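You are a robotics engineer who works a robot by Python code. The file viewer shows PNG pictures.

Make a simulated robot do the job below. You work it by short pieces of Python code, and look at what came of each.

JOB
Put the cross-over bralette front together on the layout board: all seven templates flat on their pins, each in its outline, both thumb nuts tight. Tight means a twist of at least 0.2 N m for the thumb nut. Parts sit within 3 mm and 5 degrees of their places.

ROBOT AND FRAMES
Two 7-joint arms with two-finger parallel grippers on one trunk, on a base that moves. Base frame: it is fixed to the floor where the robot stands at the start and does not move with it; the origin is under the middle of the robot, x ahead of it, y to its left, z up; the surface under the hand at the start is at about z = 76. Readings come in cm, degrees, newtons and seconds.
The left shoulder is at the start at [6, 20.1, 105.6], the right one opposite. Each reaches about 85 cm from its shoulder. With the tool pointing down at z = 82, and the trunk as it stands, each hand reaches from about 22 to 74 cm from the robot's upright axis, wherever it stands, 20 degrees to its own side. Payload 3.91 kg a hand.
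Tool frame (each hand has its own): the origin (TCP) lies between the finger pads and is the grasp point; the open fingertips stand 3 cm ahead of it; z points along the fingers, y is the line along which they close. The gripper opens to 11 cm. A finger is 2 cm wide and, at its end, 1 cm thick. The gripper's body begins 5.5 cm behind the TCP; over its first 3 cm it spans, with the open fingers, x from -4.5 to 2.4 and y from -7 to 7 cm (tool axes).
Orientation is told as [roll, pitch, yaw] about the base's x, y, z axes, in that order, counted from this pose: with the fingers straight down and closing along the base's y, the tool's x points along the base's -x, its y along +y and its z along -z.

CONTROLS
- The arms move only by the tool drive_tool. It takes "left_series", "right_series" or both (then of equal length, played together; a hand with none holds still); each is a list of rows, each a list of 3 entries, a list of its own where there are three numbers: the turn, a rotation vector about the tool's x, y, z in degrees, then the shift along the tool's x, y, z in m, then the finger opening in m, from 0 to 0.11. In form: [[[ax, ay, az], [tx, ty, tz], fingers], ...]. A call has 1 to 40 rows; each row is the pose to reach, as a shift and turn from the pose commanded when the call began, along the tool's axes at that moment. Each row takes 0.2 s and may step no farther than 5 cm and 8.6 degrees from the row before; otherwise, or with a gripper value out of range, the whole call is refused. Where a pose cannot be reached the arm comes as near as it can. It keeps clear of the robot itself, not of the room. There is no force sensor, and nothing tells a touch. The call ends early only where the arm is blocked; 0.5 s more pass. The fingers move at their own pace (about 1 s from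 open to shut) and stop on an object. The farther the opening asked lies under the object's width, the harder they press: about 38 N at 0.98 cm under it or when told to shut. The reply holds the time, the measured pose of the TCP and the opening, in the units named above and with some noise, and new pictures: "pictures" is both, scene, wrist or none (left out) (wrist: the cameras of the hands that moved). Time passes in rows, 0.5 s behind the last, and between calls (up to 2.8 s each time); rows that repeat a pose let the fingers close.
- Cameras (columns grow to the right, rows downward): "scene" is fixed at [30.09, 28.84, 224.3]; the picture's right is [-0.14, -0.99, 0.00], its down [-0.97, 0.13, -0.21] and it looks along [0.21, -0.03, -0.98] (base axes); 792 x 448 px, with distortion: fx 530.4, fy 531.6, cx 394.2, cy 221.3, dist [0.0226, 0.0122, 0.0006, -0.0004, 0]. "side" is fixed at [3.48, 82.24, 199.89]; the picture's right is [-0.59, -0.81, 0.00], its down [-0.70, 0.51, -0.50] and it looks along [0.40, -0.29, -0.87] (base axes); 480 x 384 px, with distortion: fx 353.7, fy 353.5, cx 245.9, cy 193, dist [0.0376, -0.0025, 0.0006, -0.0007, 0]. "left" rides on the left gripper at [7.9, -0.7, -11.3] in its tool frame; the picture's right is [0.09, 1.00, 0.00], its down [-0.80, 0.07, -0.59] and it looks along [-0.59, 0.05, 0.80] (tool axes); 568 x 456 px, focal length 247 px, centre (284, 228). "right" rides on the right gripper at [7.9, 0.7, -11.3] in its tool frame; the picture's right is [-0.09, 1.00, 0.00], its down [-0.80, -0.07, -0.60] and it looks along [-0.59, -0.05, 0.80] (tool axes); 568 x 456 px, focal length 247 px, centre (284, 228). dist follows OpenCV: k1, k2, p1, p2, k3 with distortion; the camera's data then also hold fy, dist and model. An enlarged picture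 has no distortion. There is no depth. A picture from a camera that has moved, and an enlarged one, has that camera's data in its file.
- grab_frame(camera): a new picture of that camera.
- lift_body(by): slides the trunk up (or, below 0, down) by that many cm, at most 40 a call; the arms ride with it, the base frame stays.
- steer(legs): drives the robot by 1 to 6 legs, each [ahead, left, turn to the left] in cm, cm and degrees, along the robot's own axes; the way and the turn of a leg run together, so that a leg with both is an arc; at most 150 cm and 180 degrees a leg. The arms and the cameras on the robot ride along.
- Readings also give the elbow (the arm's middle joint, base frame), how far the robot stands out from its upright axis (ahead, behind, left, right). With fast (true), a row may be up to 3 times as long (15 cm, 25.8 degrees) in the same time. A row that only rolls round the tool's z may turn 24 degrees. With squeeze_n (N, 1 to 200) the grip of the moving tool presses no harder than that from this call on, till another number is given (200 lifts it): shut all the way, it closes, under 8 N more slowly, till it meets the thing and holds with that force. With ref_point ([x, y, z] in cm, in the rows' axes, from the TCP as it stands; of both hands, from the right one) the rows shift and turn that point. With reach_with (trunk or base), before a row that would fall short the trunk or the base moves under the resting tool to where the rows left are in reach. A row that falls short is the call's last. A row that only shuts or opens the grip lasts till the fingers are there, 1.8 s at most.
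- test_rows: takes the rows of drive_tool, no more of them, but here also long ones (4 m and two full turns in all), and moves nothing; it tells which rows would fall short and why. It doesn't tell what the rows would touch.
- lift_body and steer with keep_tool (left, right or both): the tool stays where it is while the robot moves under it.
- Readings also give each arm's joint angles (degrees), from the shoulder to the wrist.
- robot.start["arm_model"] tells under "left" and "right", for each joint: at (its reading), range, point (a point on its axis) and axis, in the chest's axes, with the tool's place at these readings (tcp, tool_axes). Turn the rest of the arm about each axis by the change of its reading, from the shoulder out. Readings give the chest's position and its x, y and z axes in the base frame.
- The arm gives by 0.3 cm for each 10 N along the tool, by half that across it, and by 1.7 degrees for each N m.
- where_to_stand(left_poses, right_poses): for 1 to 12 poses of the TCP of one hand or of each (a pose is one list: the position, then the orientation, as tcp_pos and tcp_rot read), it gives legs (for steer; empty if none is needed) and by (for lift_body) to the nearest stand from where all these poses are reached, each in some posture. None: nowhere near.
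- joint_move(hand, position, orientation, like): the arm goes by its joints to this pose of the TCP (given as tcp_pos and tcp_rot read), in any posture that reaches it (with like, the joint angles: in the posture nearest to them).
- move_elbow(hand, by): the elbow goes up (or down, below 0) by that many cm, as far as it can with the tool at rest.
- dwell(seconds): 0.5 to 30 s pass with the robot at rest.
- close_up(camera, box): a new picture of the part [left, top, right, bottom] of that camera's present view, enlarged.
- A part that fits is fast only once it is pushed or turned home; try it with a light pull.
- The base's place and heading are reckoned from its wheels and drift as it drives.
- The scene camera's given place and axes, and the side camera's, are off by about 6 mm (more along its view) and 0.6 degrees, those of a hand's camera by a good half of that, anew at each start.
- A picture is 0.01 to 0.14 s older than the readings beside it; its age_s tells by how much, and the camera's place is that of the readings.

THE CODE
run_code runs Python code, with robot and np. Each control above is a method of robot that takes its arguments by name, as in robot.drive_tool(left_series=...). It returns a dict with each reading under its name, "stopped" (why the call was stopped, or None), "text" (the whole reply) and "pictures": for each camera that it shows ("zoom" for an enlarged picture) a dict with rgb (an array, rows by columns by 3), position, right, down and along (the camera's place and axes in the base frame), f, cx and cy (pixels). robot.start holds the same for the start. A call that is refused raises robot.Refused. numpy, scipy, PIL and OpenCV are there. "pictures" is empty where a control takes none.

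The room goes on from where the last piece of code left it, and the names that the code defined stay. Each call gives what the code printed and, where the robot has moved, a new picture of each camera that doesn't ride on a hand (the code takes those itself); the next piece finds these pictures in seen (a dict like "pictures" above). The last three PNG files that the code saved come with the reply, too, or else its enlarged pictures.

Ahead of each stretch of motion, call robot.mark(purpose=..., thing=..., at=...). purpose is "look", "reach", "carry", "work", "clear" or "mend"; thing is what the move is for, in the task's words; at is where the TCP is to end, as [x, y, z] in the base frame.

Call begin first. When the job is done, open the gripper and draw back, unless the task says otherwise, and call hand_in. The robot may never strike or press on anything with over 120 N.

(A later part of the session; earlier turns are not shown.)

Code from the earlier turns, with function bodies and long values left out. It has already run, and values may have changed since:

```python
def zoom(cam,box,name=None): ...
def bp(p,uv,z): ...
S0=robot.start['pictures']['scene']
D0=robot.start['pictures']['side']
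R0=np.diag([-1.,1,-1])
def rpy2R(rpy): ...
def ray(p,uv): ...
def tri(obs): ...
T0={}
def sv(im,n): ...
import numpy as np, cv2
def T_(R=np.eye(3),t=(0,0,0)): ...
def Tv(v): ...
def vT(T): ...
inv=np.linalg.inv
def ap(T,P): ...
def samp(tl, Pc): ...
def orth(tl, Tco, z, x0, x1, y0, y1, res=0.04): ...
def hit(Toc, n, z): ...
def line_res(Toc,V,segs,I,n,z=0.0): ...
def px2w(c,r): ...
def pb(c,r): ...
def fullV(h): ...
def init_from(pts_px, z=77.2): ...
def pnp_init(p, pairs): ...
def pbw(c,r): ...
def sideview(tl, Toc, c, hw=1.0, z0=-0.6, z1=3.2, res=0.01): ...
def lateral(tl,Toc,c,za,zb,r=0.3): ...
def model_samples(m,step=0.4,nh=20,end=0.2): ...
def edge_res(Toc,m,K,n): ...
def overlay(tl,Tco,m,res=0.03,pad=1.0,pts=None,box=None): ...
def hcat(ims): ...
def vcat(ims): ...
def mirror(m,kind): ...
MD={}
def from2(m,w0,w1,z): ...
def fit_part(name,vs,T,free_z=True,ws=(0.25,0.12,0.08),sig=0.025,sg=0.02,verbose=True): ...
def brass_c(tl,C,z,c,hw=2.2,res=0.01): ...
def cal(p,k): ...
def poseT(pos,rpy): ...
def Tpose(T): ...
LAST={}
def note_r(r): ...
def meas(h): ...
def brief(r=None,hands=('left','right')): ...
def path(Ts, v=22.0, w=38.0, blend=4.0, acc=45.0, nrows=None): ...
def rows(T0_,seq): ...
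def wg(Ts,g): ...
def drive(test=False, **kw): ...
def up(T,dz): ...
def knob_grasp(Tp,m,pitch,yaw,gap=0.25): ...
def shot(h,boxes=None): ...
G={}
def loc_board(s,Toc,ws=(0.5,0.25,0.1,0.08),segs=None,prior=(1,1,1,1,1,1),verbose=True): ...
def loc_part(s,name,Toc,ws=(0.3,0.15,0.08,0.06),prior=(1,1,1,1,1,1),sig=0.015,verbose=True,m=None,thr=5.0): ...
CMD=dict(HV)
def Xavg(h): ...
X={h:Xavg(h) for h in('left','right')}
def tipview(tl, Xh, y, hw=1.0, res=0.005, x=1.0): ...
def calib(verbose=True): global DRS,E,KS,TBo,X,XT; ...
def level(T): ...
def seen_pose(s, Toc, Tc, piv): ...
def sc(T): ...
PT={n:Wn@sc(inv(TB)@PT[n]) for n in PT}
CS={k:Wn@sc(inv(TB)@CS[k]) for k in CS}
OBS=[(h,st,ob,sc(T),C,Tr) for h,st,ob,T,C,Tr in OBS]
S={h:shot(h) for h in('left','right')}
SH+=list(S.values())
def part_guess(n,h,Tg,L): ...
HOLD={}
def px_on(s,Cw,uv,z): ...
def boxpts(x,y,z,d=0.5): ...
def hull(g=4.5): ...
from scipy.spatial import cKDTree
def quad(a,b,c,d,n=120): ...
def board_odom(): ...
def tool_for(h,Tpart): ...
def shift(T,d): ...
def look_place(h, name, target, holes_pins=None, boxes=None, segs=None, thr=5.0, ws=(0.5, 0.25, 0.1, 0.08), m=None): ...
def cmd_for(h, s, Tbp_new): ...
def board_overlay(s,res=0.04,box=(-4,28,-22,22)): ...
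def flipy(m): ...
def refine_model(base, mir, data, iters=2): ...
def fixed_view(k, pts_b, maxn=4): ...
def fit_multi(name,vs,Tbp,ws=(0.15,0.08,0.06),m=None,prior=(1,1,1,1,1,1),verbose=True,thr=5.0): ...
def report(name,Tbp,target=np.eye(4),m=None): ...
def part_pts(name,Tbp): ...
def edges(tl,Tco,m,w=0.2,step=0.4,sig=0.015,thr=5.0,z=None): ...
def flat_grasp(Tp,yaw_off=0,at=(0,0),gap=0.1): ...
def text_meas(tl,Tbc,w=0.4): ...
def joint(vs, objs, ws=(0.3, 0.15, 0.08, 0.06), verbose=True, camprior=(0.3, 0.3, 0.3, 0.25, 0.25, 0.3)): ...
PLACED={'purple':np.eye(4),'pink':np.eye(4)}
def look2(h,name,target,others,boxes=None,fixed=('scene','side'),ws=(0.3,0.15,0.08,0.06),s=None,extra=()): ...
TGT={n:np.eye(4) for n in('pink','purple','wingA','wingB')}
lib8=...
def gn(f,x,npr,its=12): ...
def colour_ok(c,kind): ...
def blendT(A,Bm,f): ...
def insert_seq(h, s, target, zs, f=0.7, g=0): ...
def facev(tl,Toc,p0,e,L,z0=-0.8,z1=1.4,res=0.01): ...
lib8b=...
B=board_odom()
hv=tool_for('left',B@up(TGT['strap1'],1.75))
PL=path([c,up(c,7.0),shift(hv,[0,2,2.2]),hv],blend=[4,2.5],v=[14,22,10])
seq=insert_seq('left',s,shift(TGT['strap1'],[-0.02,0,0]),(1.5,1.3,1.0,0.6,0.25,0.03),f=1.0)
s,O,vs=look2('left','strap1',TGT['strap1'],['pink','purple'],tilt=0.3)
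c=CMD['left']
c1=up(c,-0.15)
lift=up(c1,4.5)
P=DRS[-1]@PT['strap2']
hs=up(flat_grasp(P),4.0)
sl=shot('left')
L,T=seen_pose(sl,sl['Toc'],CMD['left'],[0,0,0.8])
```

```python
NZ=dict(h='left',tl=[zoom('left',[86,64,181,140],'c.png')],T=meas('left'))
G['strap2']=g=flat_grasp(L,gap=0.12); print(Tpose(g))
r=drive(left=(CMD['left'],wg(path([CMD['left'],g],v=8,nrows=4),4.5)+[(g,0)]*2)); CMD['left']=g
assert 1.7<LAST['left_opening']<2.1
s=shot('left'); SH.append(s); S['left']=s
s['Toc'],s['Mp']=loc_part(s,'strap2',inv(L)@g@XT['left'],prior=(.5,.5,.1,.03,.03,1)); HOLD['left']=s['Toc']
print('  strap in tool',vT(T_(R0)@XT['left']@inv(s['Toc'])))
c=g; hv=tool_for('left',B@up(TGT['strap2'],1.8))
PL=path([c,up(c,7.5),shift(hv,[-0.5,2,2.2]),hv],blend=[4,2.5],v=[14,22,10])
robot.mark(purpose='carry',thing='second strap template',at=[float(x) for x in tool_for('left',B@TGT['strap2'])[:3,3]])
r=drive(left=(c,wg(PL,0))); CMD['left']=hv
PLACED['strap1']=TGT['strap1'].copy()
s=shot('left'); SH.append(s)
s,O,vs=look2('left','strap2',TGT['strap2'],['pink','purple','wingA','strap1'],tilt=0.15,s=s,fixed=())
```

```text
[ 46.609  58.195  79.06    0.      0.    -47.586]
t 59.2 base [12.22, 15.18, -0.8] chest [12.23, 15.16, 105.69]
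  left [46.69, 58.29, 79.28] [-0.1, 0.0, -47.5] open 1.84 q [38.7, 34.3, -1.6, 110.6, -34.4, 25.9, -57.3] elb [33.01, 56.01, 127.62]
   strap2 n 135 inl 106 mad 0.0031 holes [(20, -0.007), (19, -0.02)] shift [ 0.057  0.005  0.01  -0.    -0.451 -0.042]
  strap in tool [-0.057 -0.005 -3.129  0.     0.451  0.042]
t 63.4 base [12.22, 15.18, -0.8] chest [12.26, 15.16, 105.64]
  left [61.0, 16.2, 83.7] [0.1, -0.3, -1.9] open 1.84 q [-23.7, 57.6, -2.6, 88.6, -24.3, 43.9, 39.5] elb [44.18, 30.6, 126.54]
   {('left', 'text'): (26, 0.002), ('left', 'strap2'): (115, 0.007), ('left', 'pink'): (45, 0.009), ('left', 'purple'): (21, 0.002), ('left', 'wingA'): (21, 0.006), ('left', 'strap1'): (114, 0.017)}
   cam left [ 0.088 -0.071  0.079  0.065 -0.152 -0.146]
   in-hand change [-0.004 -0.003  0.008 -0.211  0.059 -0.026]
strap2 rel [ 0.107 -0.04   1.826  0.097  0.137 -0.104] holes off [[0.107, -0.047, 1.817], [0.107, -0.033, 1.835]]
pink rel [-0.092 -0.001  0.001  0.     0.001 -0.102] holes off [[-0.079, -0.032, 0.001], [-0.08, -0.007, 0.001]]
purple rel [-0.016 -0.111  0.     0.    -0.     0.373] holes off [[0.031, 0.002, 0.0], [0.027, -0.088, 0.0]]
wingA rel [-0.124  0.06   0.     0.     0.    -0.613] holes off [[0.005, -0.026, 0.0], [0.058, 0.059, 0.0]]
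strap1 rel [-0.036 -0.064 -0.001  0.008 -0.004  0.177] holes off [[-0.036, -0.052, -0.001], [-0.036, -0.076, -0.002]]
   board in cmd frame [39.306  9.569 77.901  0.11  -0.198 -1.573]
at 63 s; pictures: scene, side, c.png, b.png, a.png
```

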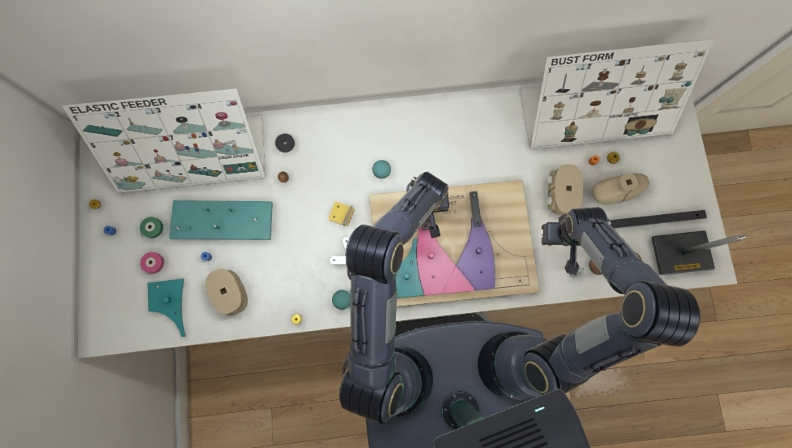

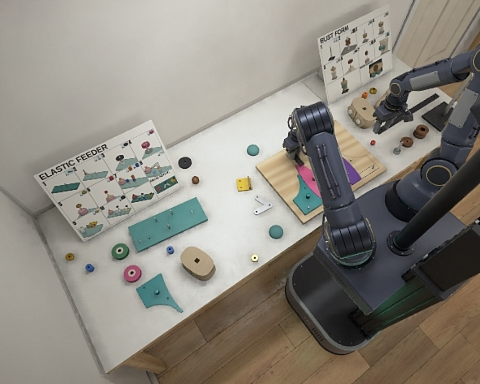

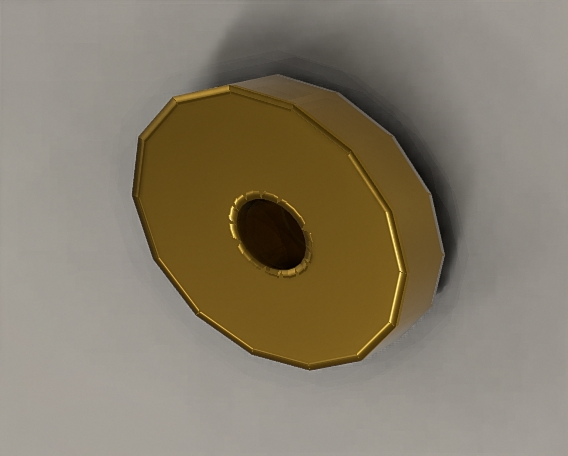

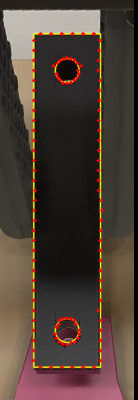

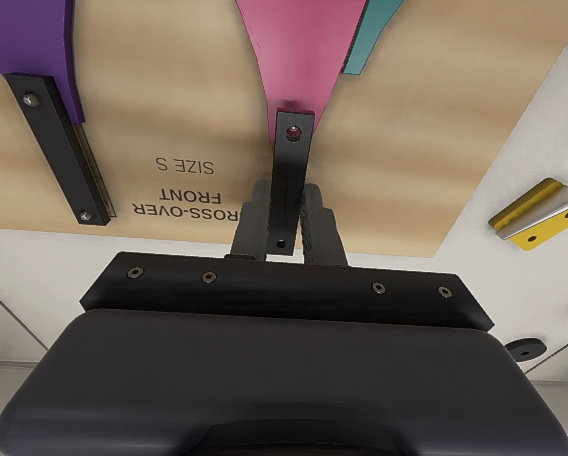

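```python
tgt=TGT['strap2']@Tv([-0.02,0,0,0,0.3,0])
seq=insert_seq('left',s,tgt,(1.6,1.3,0.95,0.55,0.2,-0.03),f=1.0)
r=drive(left=(CMD['left'],seq)); CMD['left']=seq[-1][0]
s,O,vs=look2('left','strap2',TGT['strap2'],['pink','purple','wingA','strap1'],tilt=0.3,fixed=())
sv(overlay(s['tl'],inv(s['Toc']),MD['strap2'],res=0.012),'b.png')
Sc,Dc=cal(S0,'scene'),cal(D0,'side')
print('card foot',bp(Sc,[(104,194),(265,179)],76.0),bp(Dc,[(82,241),(189,182)],76))
print('wall foot',bp(Sc,[(189,360),(187,440),(176,360),(176,440)],0),bp(Sc,[(176,360),(176,440)],8))
print('table left',bp(Sc,[(79,357),(80,130)],76), 'wall corner',tri([(Sc,(36,92)),(Dc,(0,190))]))
zoom('scene',[0,70,264,448],'c.png')
```

```text
t 64.9 base [12.22, 15.18, -0.8] chest [12.28, 15.15, 105.64]
  left [60.84, 16.27, 81.73] [0.1, -0.5, -1.8] open 1.84 q [-23.4, 59.6, -3.3, 88.9, -24.8, 41.3, 40.0] elb [45.07, 30.04, 125.77]
   {('left', 'text'): (26, 0.001), ('left', 'strap2'): (113, 0.017), ('left', 'pink'): (44, 0.005), ('left', 'purple'): (20, 0.005), ('left', 'wingA'): (21, 0.006), ('left', 'strap1'): (90, 0.017)}
   cam left [ 0.095  0.053 -0.045  0.033 -0.079 -0.05 ]
   in-hand change [-0.009 -0.007  0.037 -0.082  0.128  0.015]
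strap2 rel [-0.005  0.066 -0.003  0.297 -0.212 -0.05 ] holes off [[-0.005, 0.063, 0.012], [-0.005, 0.07, -0.017]]
pink rel [-0.084  0.011  0.     0.     0.001 -0.149] holes off [[-0.065, -0.034, -0.0], [-0.066, 0.001, -0.0]]
purple rel [-0.016 -0.109  0.     0.    -0.     0.385] holes off [[0.033, 0.007, 0.0], [0.028, -0.086, 0.0]]
wingA rel [-0.083  0.017  0.    -0.     0.    -0.394] holes off [[0.0, -0.037, 0.0], [0.034, 0.017, 0.0]]
strap1 rel [-0.039 -0.059 -0.001  0.004 -0.     0.346] holes off [[-0.039, -0.035, -0.001], [-0.039, -0.082, -0.001]]
   board in cmd frame [39.299  9.494 78.007 -0.1    0.189 -1.537]
card foot [[ 78.842 105.879  76.   ]
 [ 77.477  60.083  76.   ]] [[ 79.551 102.195  76.   ]
 [ 78.555  56.839  76.   ]]
wall foot [[ 29.293 112.759   0.   ]
 [ -1.076 114.871   0.   ]
 [ 30.    117.96    0.   ]
 [ -0.481 119.132   0.   ]] [[ 30.009 114.778   8.   ]
 [  0.614 115.909   8.   ]]
table left [[ 34.375 113.165  76.   ]
 [ 99.095 112.251  76.   ]] wall corner (array([103.902, 114.533,  91.84 ]), [0.16, 0.16])
at 65 s; pictures: scene, side, a.png, b.png, c.png
```

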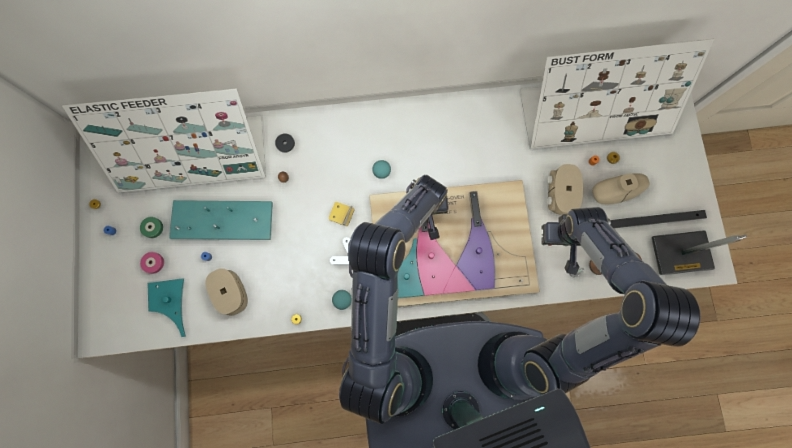

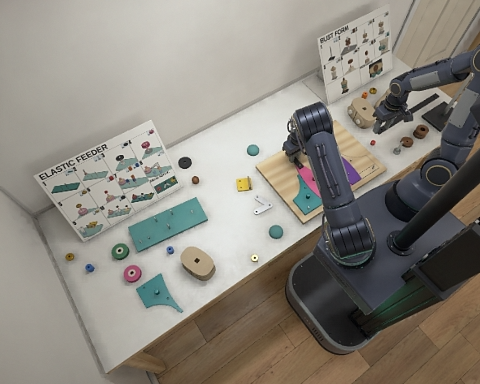

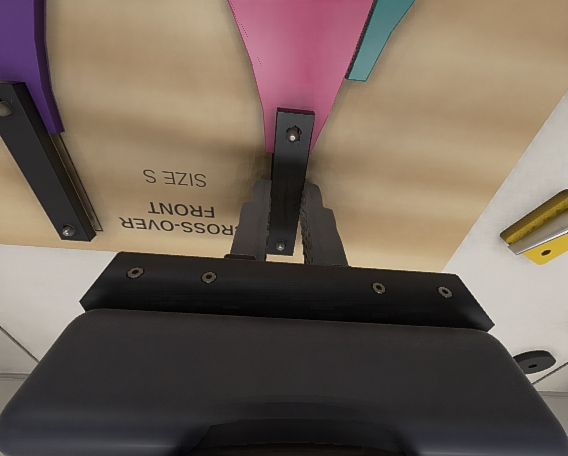

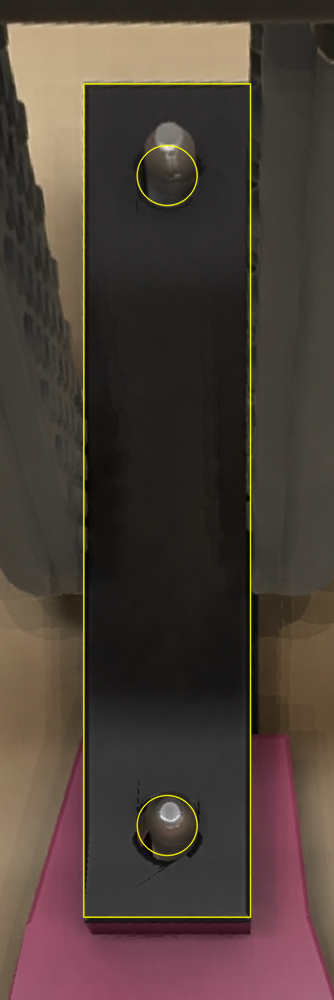

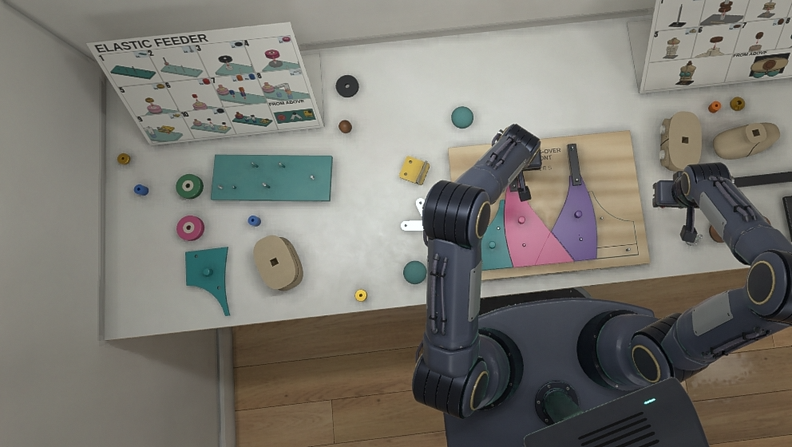

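```python
OBS.append(('left',1,'board',s['Tbc'],s['C'],s['T']))
PLACED['strap2']=TGT['strap2'].copy()
sv(hcat([orth(T0[k],inv(CS[k]),75.9,64,104,92,120,0.06) for k in('scene','side')]),'a.png')
cardL=cKDTree(quad((78.6,101.8,76),(77.6,59.5,76),(93,59.3,102.6),(94,101.5,102.4)))
def hull2(g=5):
    return np.vstack([boxpts((-1,1),(-g/2-1,g/2+1),(1,3)),boxpts((-1.2,1.2),(-g/2-2,g/2+2),(-5.5,1)),boxpts((-2.6,2.4),(-7,7),(-13,-5.5)),boxpts((-4.5,2.4),(-3.5,3.5),(-13,-5.5)),boxpts((5.5,10.5),(-3,3),(-15,-9.5))])
H2=hull2()
def nut_grasp(c,pitch,yaw,gap=0.15):
    R=rpy2R([0,-pitch,yaw]); th=np.radians(pitch); fw=np.array([np.cos(np.radians(yaw)),np.sin(np.radians(yaw)),0])
    F=np.array(c,float)+np.array([0,0,gap+np.sin(th)])+fw*np.tan(th)*0.4
    return T_(R,F-3*R[:,2])
for yaw in (45,55,65,75):
    for pitch in (0,8,12,15):
        g=nut_grasp([76.0,108.1,75.95],pitch,yaw); Pn=ap(g,H2); wr=ap(g,[0,0,-20.5])
        print(yaw,pitch,'card %.1f'%cardL.query(Pn)[0].min(),'wall body %.1f'%(114.7-Pn[:,1].max()),'wall wrist %.1f'%(114.7-wr[1]-8),'reach %.1f'%np.linalg.norm(wr-[18,82,105.6]))
c=CMD['left']; ride=poseT([65,41,103],[0,-5,25])
robot.mark(purpose='clear',thing='second strap template',at=[65,41,103])
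r=drive(left=(c,[(c,5.0)]+wg(path([c,up(c,7),ride],blend=4,v=[14,22]),5.0))); CMD['left']=ride
```

```text
45 0 card 2.6 wall body -0.2 wall wrist -1.4 reach 63.9
45 8 card 2.6 wall body 0.6 wall wrist 0.9 reach 60.9
45 12 card 2.5 wall body 1.0 wall wrist 2.0 reach 59.5
45 15 card 2.5 wall body 1.4 wall wrist 2.8 reach 58.4
55 0 card 2.6 wall body 0.5 wall wrist -1.4 reach 63.9
55 8 card 2.6 wall body 1.4 wall wrist 1.2 reach 61.2
55 12 card 2.6 wall body 1.9 wall wrist 2.5 reach 59.9
55 15 card 2.6 wall body 2.2 wall wrist 3.5 reach 58.9
65 0 card 2.3 wall body 1.0 wall wrist -1.4 reach 63.9
65 8 card 2.2 wall body 2.1 wall wrist 1.5 reach 61.5
65 12 card 2.2 wall body 2.7 wall wrist 3.0 reach 60.4
65 15 card 2.2 wall body 3.1 wall wrist 4.0 reach 59.6
75 0 card 2.6 wall body 1.3 wall wrist -1.4 reach 63.9
75 8 card 1.8 wall body 2.5 wall wrist 1.7 reach 61.9
75 12 card 1.6 wall body 3.1 wall wrist 3.2 reach 61.0
75 15 card 1.4 wall body 3.5 wall wrist 4.4 reach 60.4
t 69.4 base [12.22, 15.18, -0.8] chest [12.24, 15.07, 105.64]
  left [65.03, 41.03, 103.15] [-0.2, -5.1, 24.8] open 4.97 q [-9.0, 28.1, -10.8, 83.1, -18.6, 65.2, 31.1] elb [33.9, 43.11, 134.63]
at 69 s; pictures: scene, side, a.png
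```

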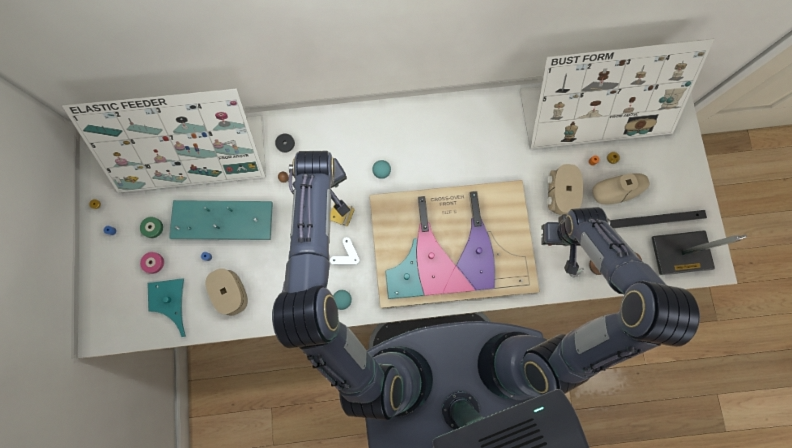

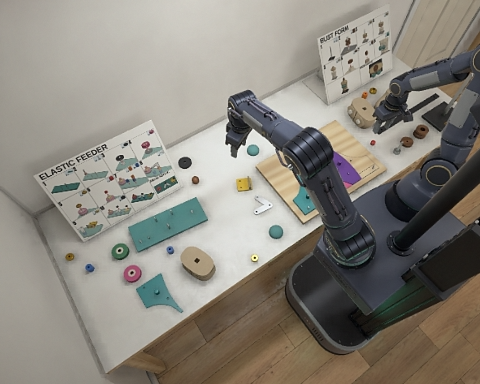

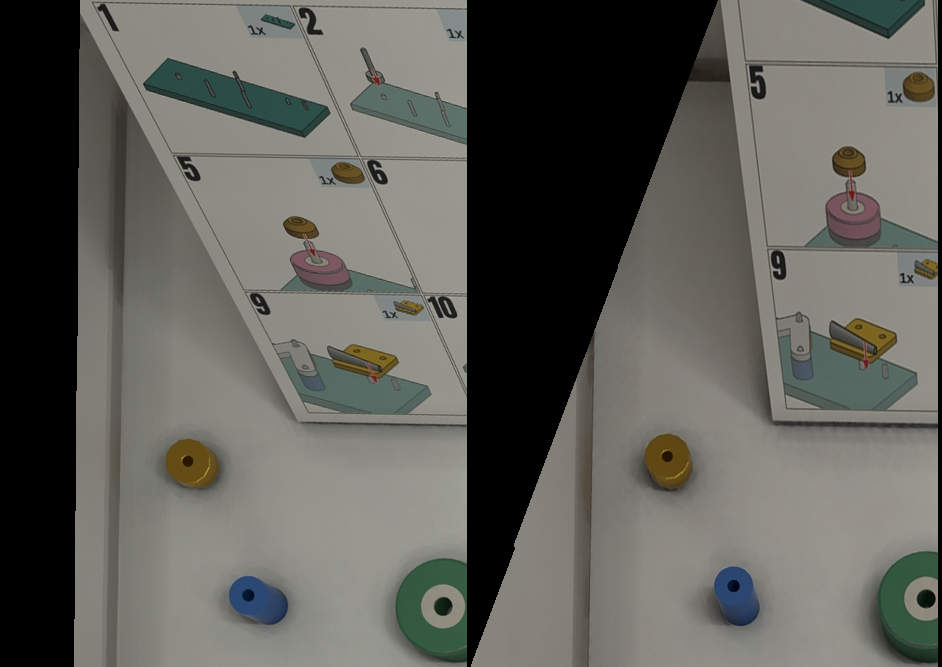

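```python
allp=np.array([[-3,21,0],[-3,-21,0],[28,21,0],[28,-21,0.]])
VS1=[fixed_view('scene',allp)]
robot.mark(purpose='reach',thing='right wing template and far thumb nut',at=[47,32,92])
r=note_r(robot.steer(legs=[[0,47,0]])); brief(r)
VS1.append(fixed_view('side',allp))
O,Me=joint(VS1,{n:(PLACED[n],(.2,.2,.2,.3,.3,1)) for n in PLACED},ws=(0.15,0.1))
for n in O: report(n,O[n],TGT[n])
sv(orth(VS1[0]['tl'],inv(VS1[0]['Tbc']),0.6,-4,29,-23,23,0.04),'a.png')
S={h:shot(h) for h in('left','right')}; SH+=list(S.values())
sv(hcat([S[h]['full']['rgb'] for h in S]),'b.png')
```

```text
t 72.0 base [11.81, 62.53, -0.1] chest [12.15, 62.87, 105.56]
  left [64.76, 89.09, 103.06] [-0.4, -5.0, 25.1] open 4.97 q [-9.0, 28.1, -10.8, 83.1, -18.5, 65.2, 31.1] elb [33.65, 90.86, 134.3]
  right [46.94, 32.9, 92.36] [-0.3, -0.1, -9.6] open 4.43 q [-14.9, 16.2, -32.2, 122.6, -17.5, 39.1, 7.0] elb [27.04, 33.7, 136.74]
   {('scene', 'purple'): (74, 0.022), ('scene', 'pink'): (93, 0.018), ('scene', 'wingA'): (140, 0.023), ('scene', 'strap1'): (112, 0.024), ('scene', 'strap2'): (78, 0.016), ('side', 'purple'): (10, 0.006), ('side', 'pink'): (41, 0.007), ('side', 'wingA'): (36, 0.04), ('side', 'strap1'): (26, 0.066), ('side', 'strap2'): (13, 0.068)}
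purple rel [-0.022 -0.054 -0.071 -0.015 -0.006  0.157] holes off [[-0.002, -0.007, -0.068], [-0.004, -0.044, -0.069]]
pink rel [-0.075  0.008  0.046 -0.115 -0.073 -0.087] holes off [[-0.064, -0.018, 0.053], [-0.065, 0.003, 0.037]]
wingA rel [-0.03  -0.066  0.003  0.013 -0.012 -0.174] holes off [[0.007, -0.09, 0.007], [0.022, -0.066, 0.007]]
strap1 rel [ 0.006 -0.082 -0.089  0.023  0.044  0.207] holes off [[0.006, -0.067, -0.092], [0.006, -0.096, -0.086]]
strap2 rel [-0.015  0.054 -0.017 -0.001  0.02  -0.142] holes off [[-0.015, 0.044, -0.019], [-0.015, 0.064, -0.016]]
at 72 s; pictures: scene, side, a.png, b.png
```

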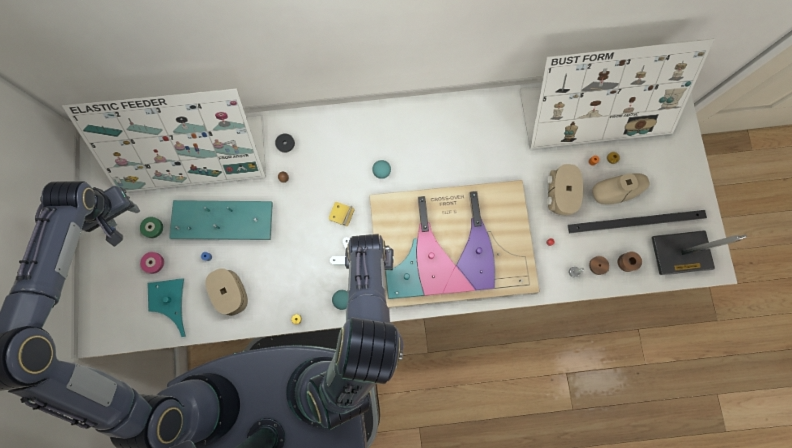

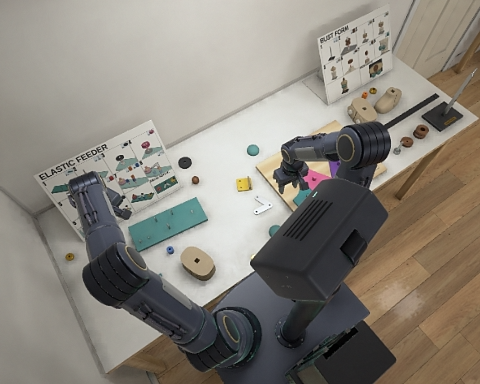

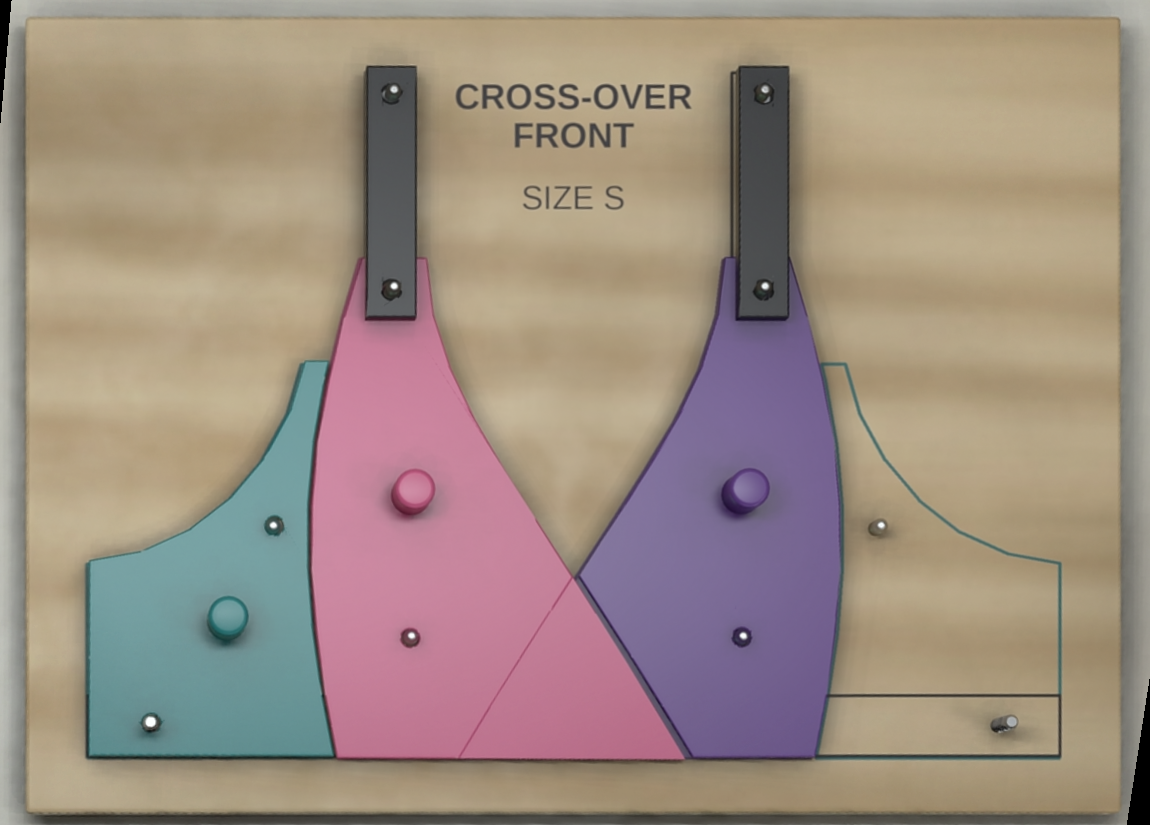

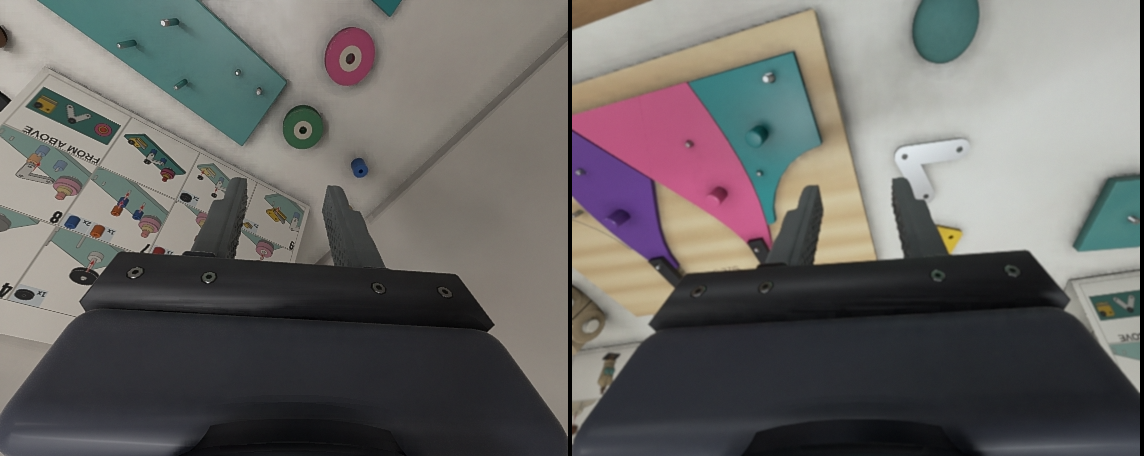

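```python
def toolpose(s): return blendT(s['T'],s['C']@inv(X[s['h']]),0.5)
for h in S: CMD[h]=toolpose(S[h])
TIGHT=(.03,.03,.02,.05,.05,.15)
s=S['right']; s['Tbc']=s['Tbc0']=inv(board_odom())@CMD['right']@XT['right']
O,Me=joint([s],{n:(PLACED[n],TIGHT) for n in('pink','purple','wingA')},ws=(0.9,0.6,0.3,0.15,0.08),camprior=(2,2,2,1,1,1))
OBS.append(('right',2,'board',s['Tbc'],s['C'],s['T'])); calib(); DR=DRS[-1]; print(vT(DR))
G['wingB']=knob_grasp(DR@PT['wingB'],MD['wingB'],0,-75); hv=up(G['wingB'],4.0); c=CMD['right']
PR=path([c,shift(up(hv,7),[0,-3,0]),hv],blend=4,v=[22,10])
print(Tpose(hv)); drive(test=True,right=(c,wg(PR+[G['wingB']],4.5)))
gn_=nut_grasp(ap(DR,[76.0,108.1,75.87]),13,62); print(Tpose(gn_)); drive(test=True,left=(CMD['left'],wg([up(gn_,5),gn_],4.5)))
```

```text
{('right', 'lines'): (14, 0.004), ('right', 'pink'): (179, 0.009), ('right', 'purple'): (78, 0.008), ('right', 'wingA'): (171, 0.009)}
   cam right [-0.375  0.035  0.508 -0.2   -0.22  -0.296]
E [-0.264 -0.012 -0.088 -0.174  0.225 -0.247] [ 0.046 -0.053 -0.009  0.019 -0.076  0.215] fc [ 0.037  0.01  -0.025] k -0.0013
board in odom [39.141 10.144 78.045  0.     0.    -1.783]
[-0.204  0.816  0.106  0.     0.    -0.136]
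[ 46.287  89.595  83.846   0.      0.    -75.   ]
19 rows: every row is in reach
[ 75.778 108.221  79.274   0.    -13.     62.   ]
2 rows: every row is in reach
at 72 s; pictures: scene, side
```

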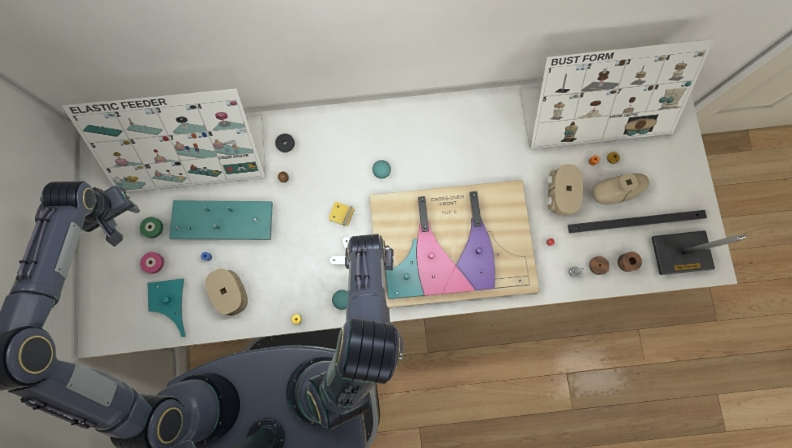

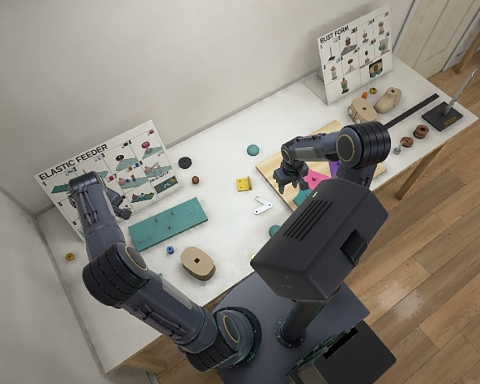

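```python
pre=poseT([72,101,100],[0,-13,62]); cl=CMD['left']
robot.mark(purpose='reach',thing='right wing template',at=[float(x) for x in G['wingB'][:3,3]])
r=drive(right=(c,wg(PR,4.5)),left=(cl,wg(path([cl,pre],v=14),5.0))); CMD['right']=hv; CMD['left']=pre
S={h:shot(h) for h in('left','right')}; SH+=list(S.values()); sr=S['right']
sr['Toc'],sr['Mp']=loc_part(sr,'wingB',inv(DR@PT['wingB'])@meas('right')@XT['right'],ws=(0.6,0.3,0.15,0.08,0.06),prior=(1,1,1,.2,.2,1))
LB,T=seen_pose(sr,sr['Toc'],CMD['right'],[*MD['wingB']['knob'],0.6]); print(vT(T),vT(DR@PT['wingB']))
sv(hcat([sr['full']['rgb'],overlay(sr['tl'],inv(sr['Toc']),MD['wingB'],pts=sr['Mp'][1])]),'a.png')
sl=S['left']; sv(hcat([sl['full']['rgb'],orth(sl['tl'],inv(toolpose(sl)@XT['left']),76,62,92,95,120,0.05)]),'b.png')
```

```text
t 76.1 base [11.81, 62.5, -0.1] chest [12.15, 62.86, 105.69]
  left [71.84, 100.97, 100.13] [0.1, -12.9, 62.1] open 4.97 q [-2.6, 41.9, -21.7, 62.9, -16.6, 64.6, 54.3] elb [40.48, 90.42, 129.28]
  right [46.36, 89.49, 83.79] [-0.1, 0.1, -75.1] open 4.43 q [-69.7, 79.8, -23.8, 65.4, 17.2, 55.6, 124.3] elb [29.43, 69.52, 122.34]
   wingB n 167 inl 148 mad 0.0046 holes [(13, -0.024), (15, -0.008)] shift [ 0.036 -0.348  0.068  0.537 -0.788 -0.109]
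[ 50.326  75.317  76.008  -1.431  -0.728 179.659] [ 50.323  75.563  75.996   0.      0.    179.457]
at 76 s; pictures: scene, side, a.png, b.png
```

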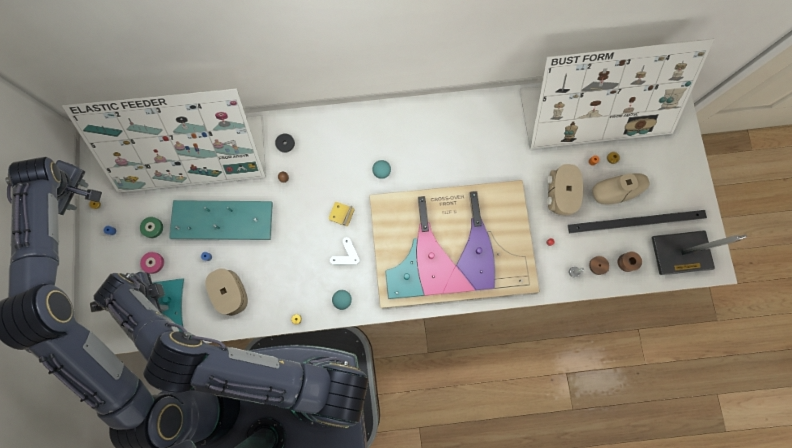

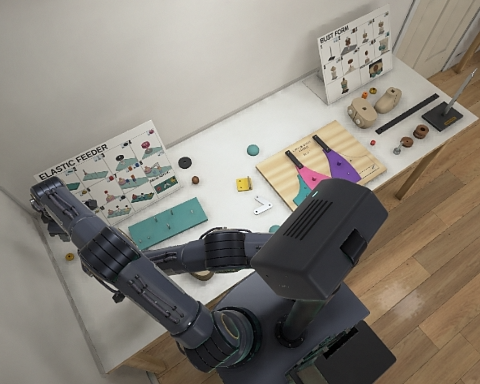

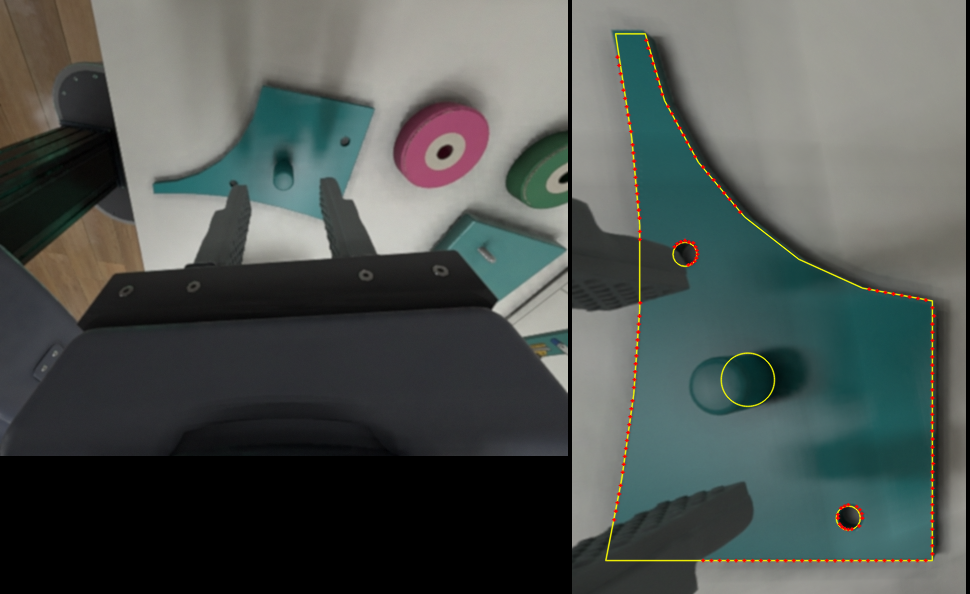

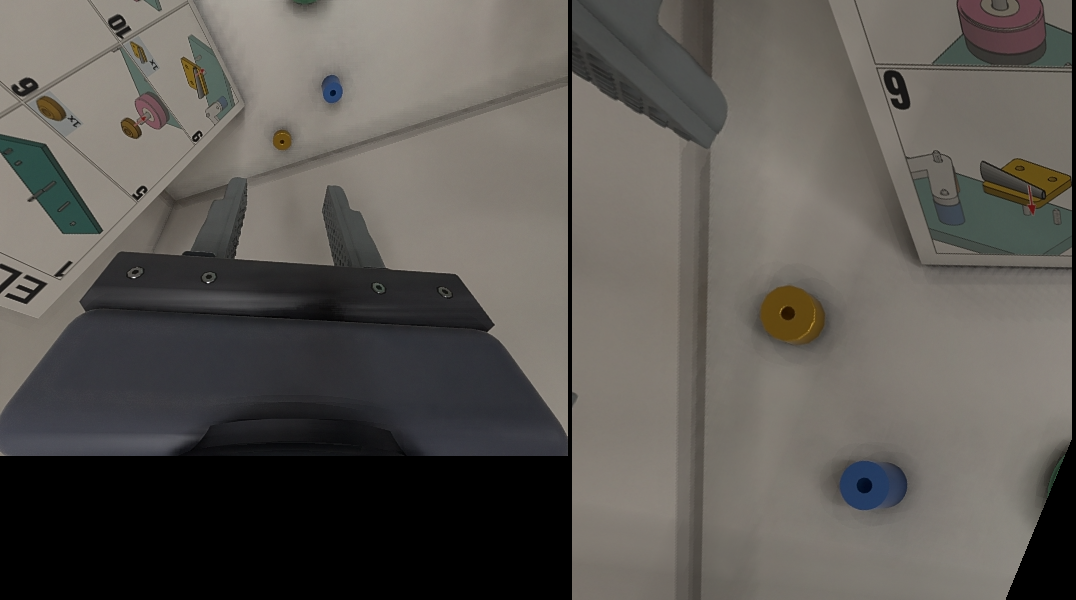

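```python
lib9=r'''
def loc_part2(s,name,Toc,ws=(0.3,0.15,0.08,0.06),prior=(1,1,.15,.15,.15,1.5),sig=0.015,m=None,verbose=True,step=0.25,thr=5.0):
    m=MD[name] if m is None else m; T0_=Toc.copy(); x=np.zeros(6); c=T_(t=[*np.mean([h[0] for h in m['holes']],0),0]); mk=lambda v:c@Tv(v)@inv(c)@T0_
    for w in ws:
        K,n=edges(s['tl'],inv(Toc),m,w=w,step=step,sig=sig,thr=thr); sg=0.012*max(1,w/0.08)
        x=gn(lambda v:np.r_[3*v/np.array(prior),edge_res(mk(v),m,K,n)/sg],x,6); Toc=mk(x)
    e=edge_res(Toc,m,K,n)
    if verbose: print('  ',name,'n',len(K),'mad',np.median(abs(e)).round(4),'outer',np.median(e[K>=0]).round(3),'holes',[(int((K==-1-j).sum()),float(np.median(e[K==-1-j]).round(3))) for j in range(len(m['holes'])) if (K==-1-j).any()],'shift',x)
    return Toc,(K,n)
'''
open('lib9.py','w').write(lib9); exec(lib9)
sr['Toc'],sr['Mp']=loc_part2(sr,'wingB',inv(LB)@CMD['right']@XT['right'])
LB,T=seen_pose(sr,sr['Toc'],CMD['right'],[*MD['wingB']['knob'],0.6]); print(vT(T))
G['wingB']=g=knob_grasp(LB,MD['wingB'],0,-75,gap=0.3); print(Tpose(g))
r=drive(right=(CMD['right'],wg(path([CMD['right'],g],v=8,nrows=4),4.5)+[(g,0)]*2)); CMD['right']=g
s=shot('right'); SH.append(s); S['right']=s
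s['Toc'],s['Mp']=loc_part2(s,'wingB',inv(LB)@g@XT['right']); HOLD['right']=s['Toc']
print('  knob base in tool',ap(XT['right']@inv(s['Toc']),[*MD['wingB']['knob'],0.6]),vT(g@XT['right']@inv(s['Toc'])))
sv(hcat([s['full']['rgb'],overlay(s['tl'],inv(s['Toc']),MD['wingB'],pts=s['Mp'][1])]),'a.png')
zc=zoom('left',[110,170,220,258]); im=np.asarray(zc['rgb']).astype(float); sv(np.clip((im-60)*3,0,255).astype(np.uint8),'b.png')
zs=zoom('scene',[0,60,132,134]); im=np.asarray(zs['rgb']).astype(float); sv(np.clip((im-60)*3,0,255).astype(np.uint8),'c.png')
```

```text
wingB n 182 mad 0.0123 outer -0.002 holes [(13, -0.018), (17, -0.022)] shift [ 0.016  0.012 -0.01   0.091 -0.08   0.278]
[ 50.261  75.305  76.047  -0.126  -0.142 179.385]
[ 46.242  89.341  79.964   0.      0.    -75.   ]
t 78.4 base [11.81, 62.5, -0.1] chest [12.14, 62.85, 105.69]
  right [46.22, 89.24, 80.09] [-0.2, 0.1, -75.0] open 1.44 q [-68.8, 83.5, -23.0, 65.5, 17.7, 51.7, 123.8] elb [29.79, 70.65, 119.75]
   wingB n 192 mad 0.0106 outer -0.001 holes [(19, -0.006), (19, -0.003)] shift [-0.053  0.052  0.156  0.053 -0.186  0.045]
  knob base in tool [ 0.064 -0.039  3.457] [ 50.197  75.353  75.908  -0.291  -0.081 179.34 ]
at 78 s; pictures: scene, side, a.png, b.png, c.png
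```

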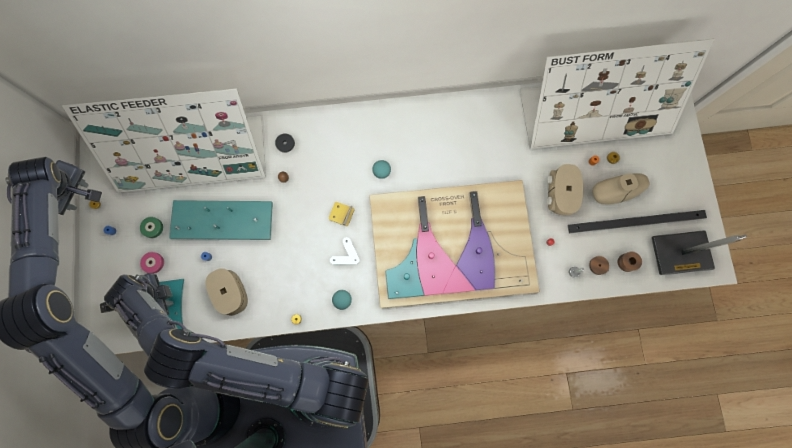

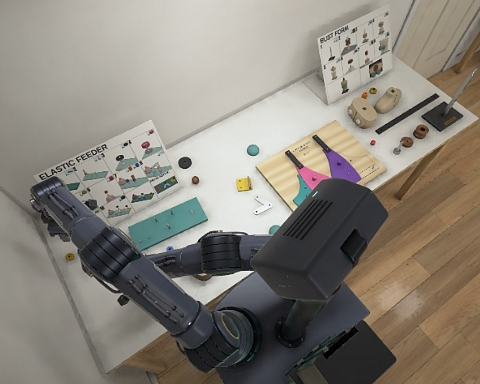

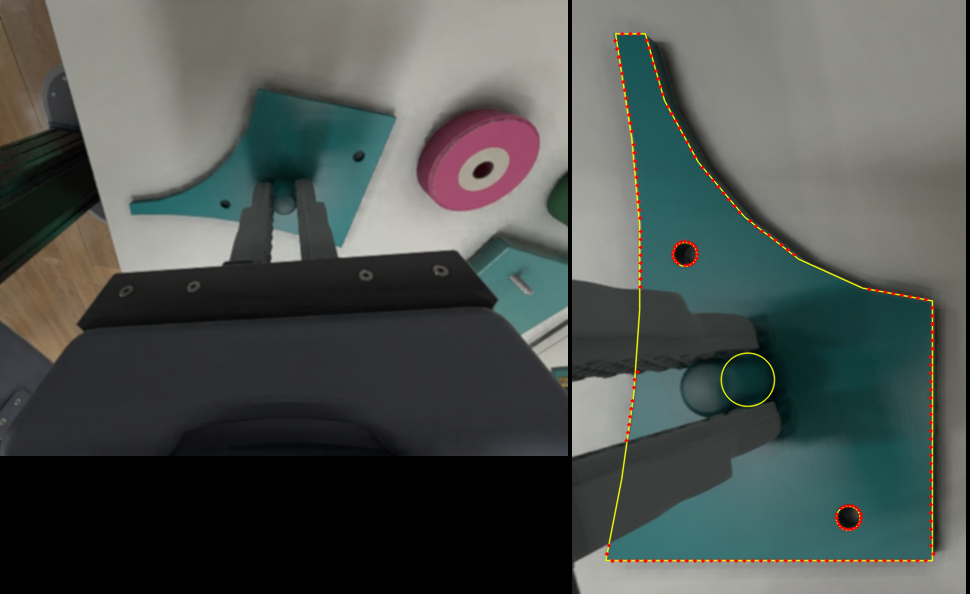

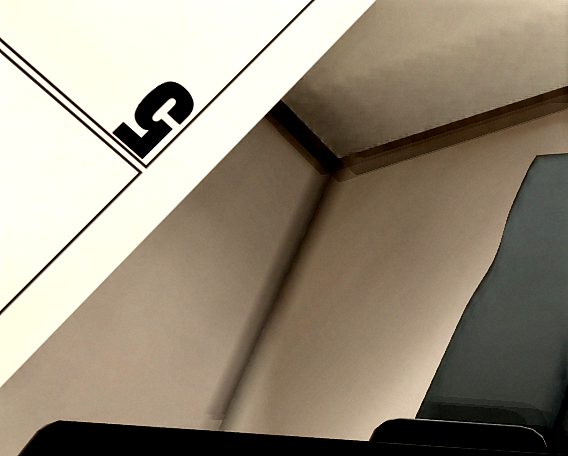

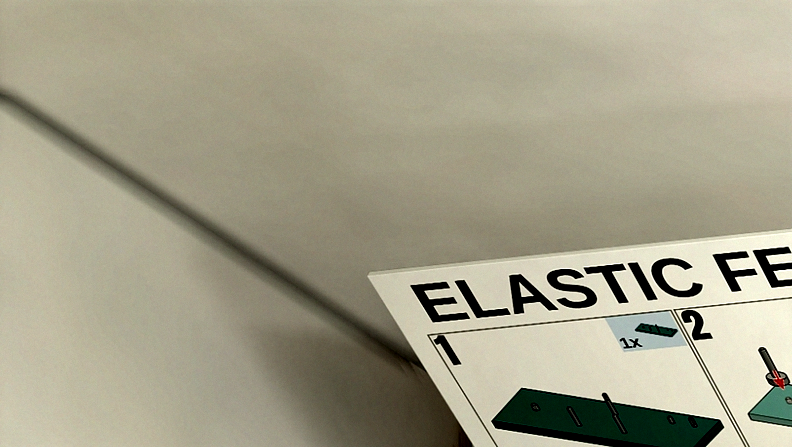

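```python
def rayC(C,p,uv):
    n=np.r_[(np.array(uv,float)+0.5-[p['cx'],p['cy']])/p['f'],1]; return C[:3,3],C[:3,:3]@n
Cl=inv(DR)@toolpose(S['left'])@XT['left']
A=[];b=[]
for C,p,uv in((Cl,zc,(322,195)),(Cl,zc,(268,318)),(CS['scene'],zs,(20,103)),(CS['scene'],zs,(300,292)),(CS['side'],None,None)):
    if p is None: o,d=ray(cal(D0,'side'),(20,206))
    else: o,d=rayC(C,p,uv)
    nrm=np.array([-d[1],d[0]])/np.linalg.norm(d[:2]); A.append(nrm); b.append(nrm@o[:2])
A=np.array(A);b=np.array(b); x=np.linalg.lstsq(A[:4],b[:4],rcond=None)[0]; print('corner (world)',x,A@x-b)
# nut geometry from the close picture
Cn=NZ['T']@XT['left']; nz=NZ['tl'][0]
top=[(230,85),(173,96),(136,138),(133,196),(156,262),(196,316),(252,354),(309,369),(360,359),(394,327),(406,272),(394,210),(353,149),(296,104)]
bot=[(277,74),(339,91),(393,134),(431,192),(444,252)]
n=np.array([rayC(np.eye(4),nz,u)[1] for u in top]); 
for z in(77.1,77.2,77.3):
    q=hit(Cn,n,z)[:,:2]; cc=q.mean(0); print(z,cc,np.linalg.norm(q-cc,axis=1).mean().round(3))
q=hit(Cn,n,77.2)[:,:2]; cc=q.mean(0); an=np.degrees(np.arctan2(*(q-cc).T[::-1])); print(np.sort(an%(360/14)))
nb=np.array([rayC(np.eye(4),nz,u)[1] for u in bot])
for z in(75.9,76.0,76.1,76.2): print(z,np.linalg.norm(hit(Cn,nb,z)[:,:2]-cc,axis=1))
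sv(orth(NZ['tl'],inv(Cn),77.2,cc[0]-2,cc[0]+2,cc[1]-2,cc[1]+2,0.005),'a.png')
fz=zoom('left',[235,102,330,178]); Cf=toolpose(S['left'])@XT['left']
sv(orth([fz],inv(Cf),77.2,74,78,106.5,110.5,0.005),'b.png')
```

```text
corner (world) [100.912 113.266] [ 0.001 -0.002  0.123 -0.122 -0.224]
77.1 [36.605 54.398] 1.375
77.2 [36.629 54.451] 1.367
77.3 [36.654 54.504] 1.359
[4.954 5.099 5.41  5.487 5.789 5.793 5.793 5.847 5.967 6.004 6.125 6.383 7.125 7.262]
75.9 [1.342 1.294 1.248 1.239 1.252]
76.0 [1.349 1.323 1.292 1.286 1.289]
76.1 [1.358 1.354 1.336 1.333 1.326]
76.2 [1.369 1.385 1.381 1.38  1.365]
at 78 s; pictures: a.png, b.png
```

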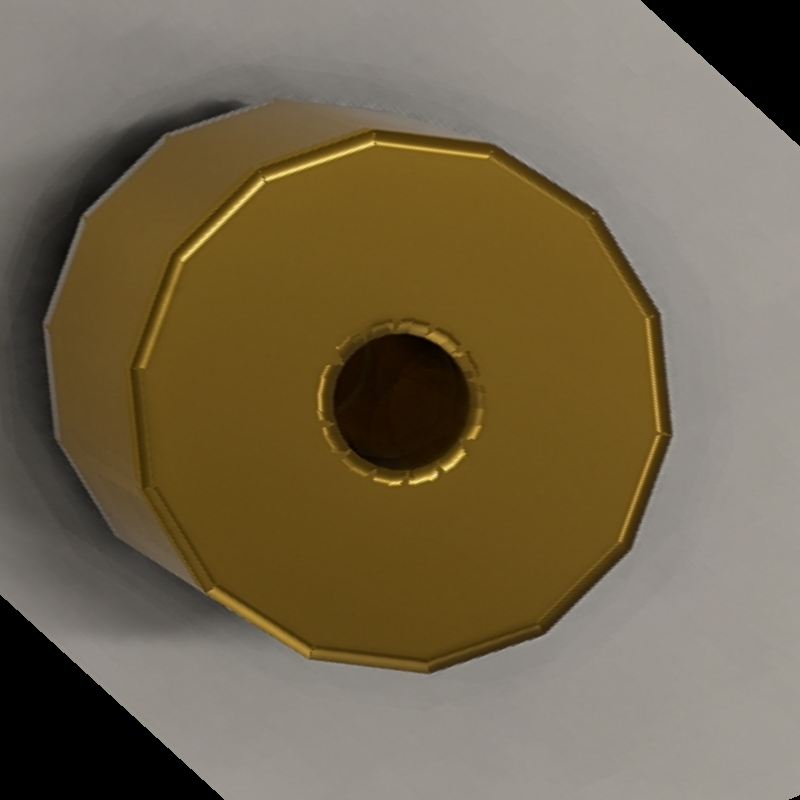

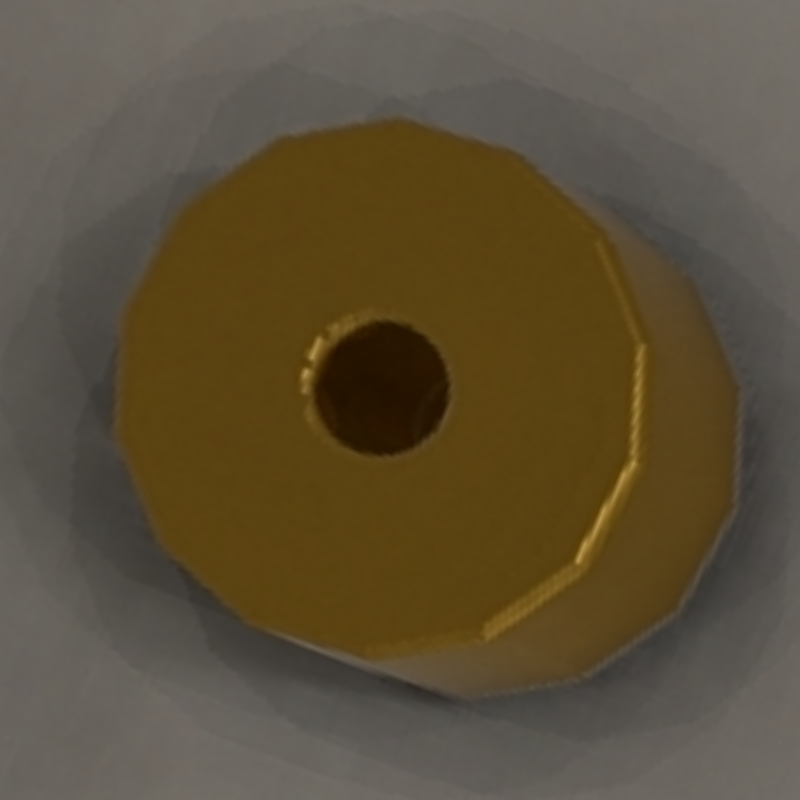

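```python
def ngon(R,a0=0): 
    t=np.radians(a0)+np.arange(14)*2*np.pi/14; return np.c_[R*np.cos(t),R*np.sin(t)]
MD['nut']=dict(poly=ngon(1.365),holes=[(np.zeros(2),0.345)],t=1.13,kind='brass')
cn=np.array([78-388*0.005,110.5-383*0.005,75.98]); print(cn, ap(inv(DR),cn))
gN=nut_grasp(cn,14,71); hN=gN@T_(t=[0,0,-4.0]); cl=CMD['left']
PL=path([cl,gN@T_(t=[0,0,-10.0]),hN],blend=4,v=[14,8])
wy=113.65+0.63
for T in PL[::2]+[gN]:
    Pn=ap(T,H2); print(Tpose(T)[:3],'card %.1f wall %.1f wrist %.1f'%(cardL.query(ap(inv(DR),Pn))[0].min(),wy-Pn[:,1].max(),wy-8-ap(T,[0,0,-20.5])[1]))
c=CMD['right']; carry=poseT([54.5,52.5,89.5],[0,0,103.5])
PR=path([c,up(c,5),poseT([46.8,85,90.2],[0,0,-60]),poseT([51,68,90.5],[0,0,22]),carry],blend=[2,4,6],v=[14,16,22,22],w=41)
print(len(PR),len(PL))
seqL=[(cl,5.0)]*12+wg(PL,5.0)
drive(test=True,right=(c,wg(PR,0)),left=(cl,seqL))
```

```text
[ 76.06  108.585  75.98 ] [ 76.009 107.95   75.874]
[ 72.202 101.31   99.275] card 12.5 wall 8.6 wrist 9.1
[ 73.442 103.212  94.822] card 9.3 wall 6.8 wrist 7.4
[ 74.683 105.167  90.036] card 6.2 wall 5.1 wrist 5.7
[ 75.2   106.162  86.892] card 4.6 wall 4.1 wrist 4.8
[ 75.477 106.893  83.951] card 3.4 wall 3.4 wrist 4.1
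[ 75.856 107.993  79.283] card 1.7 wall 2.3 wrist 3.0
26 10
26 rows: every row is in reach
at 78 s; pictures: scene, side
```

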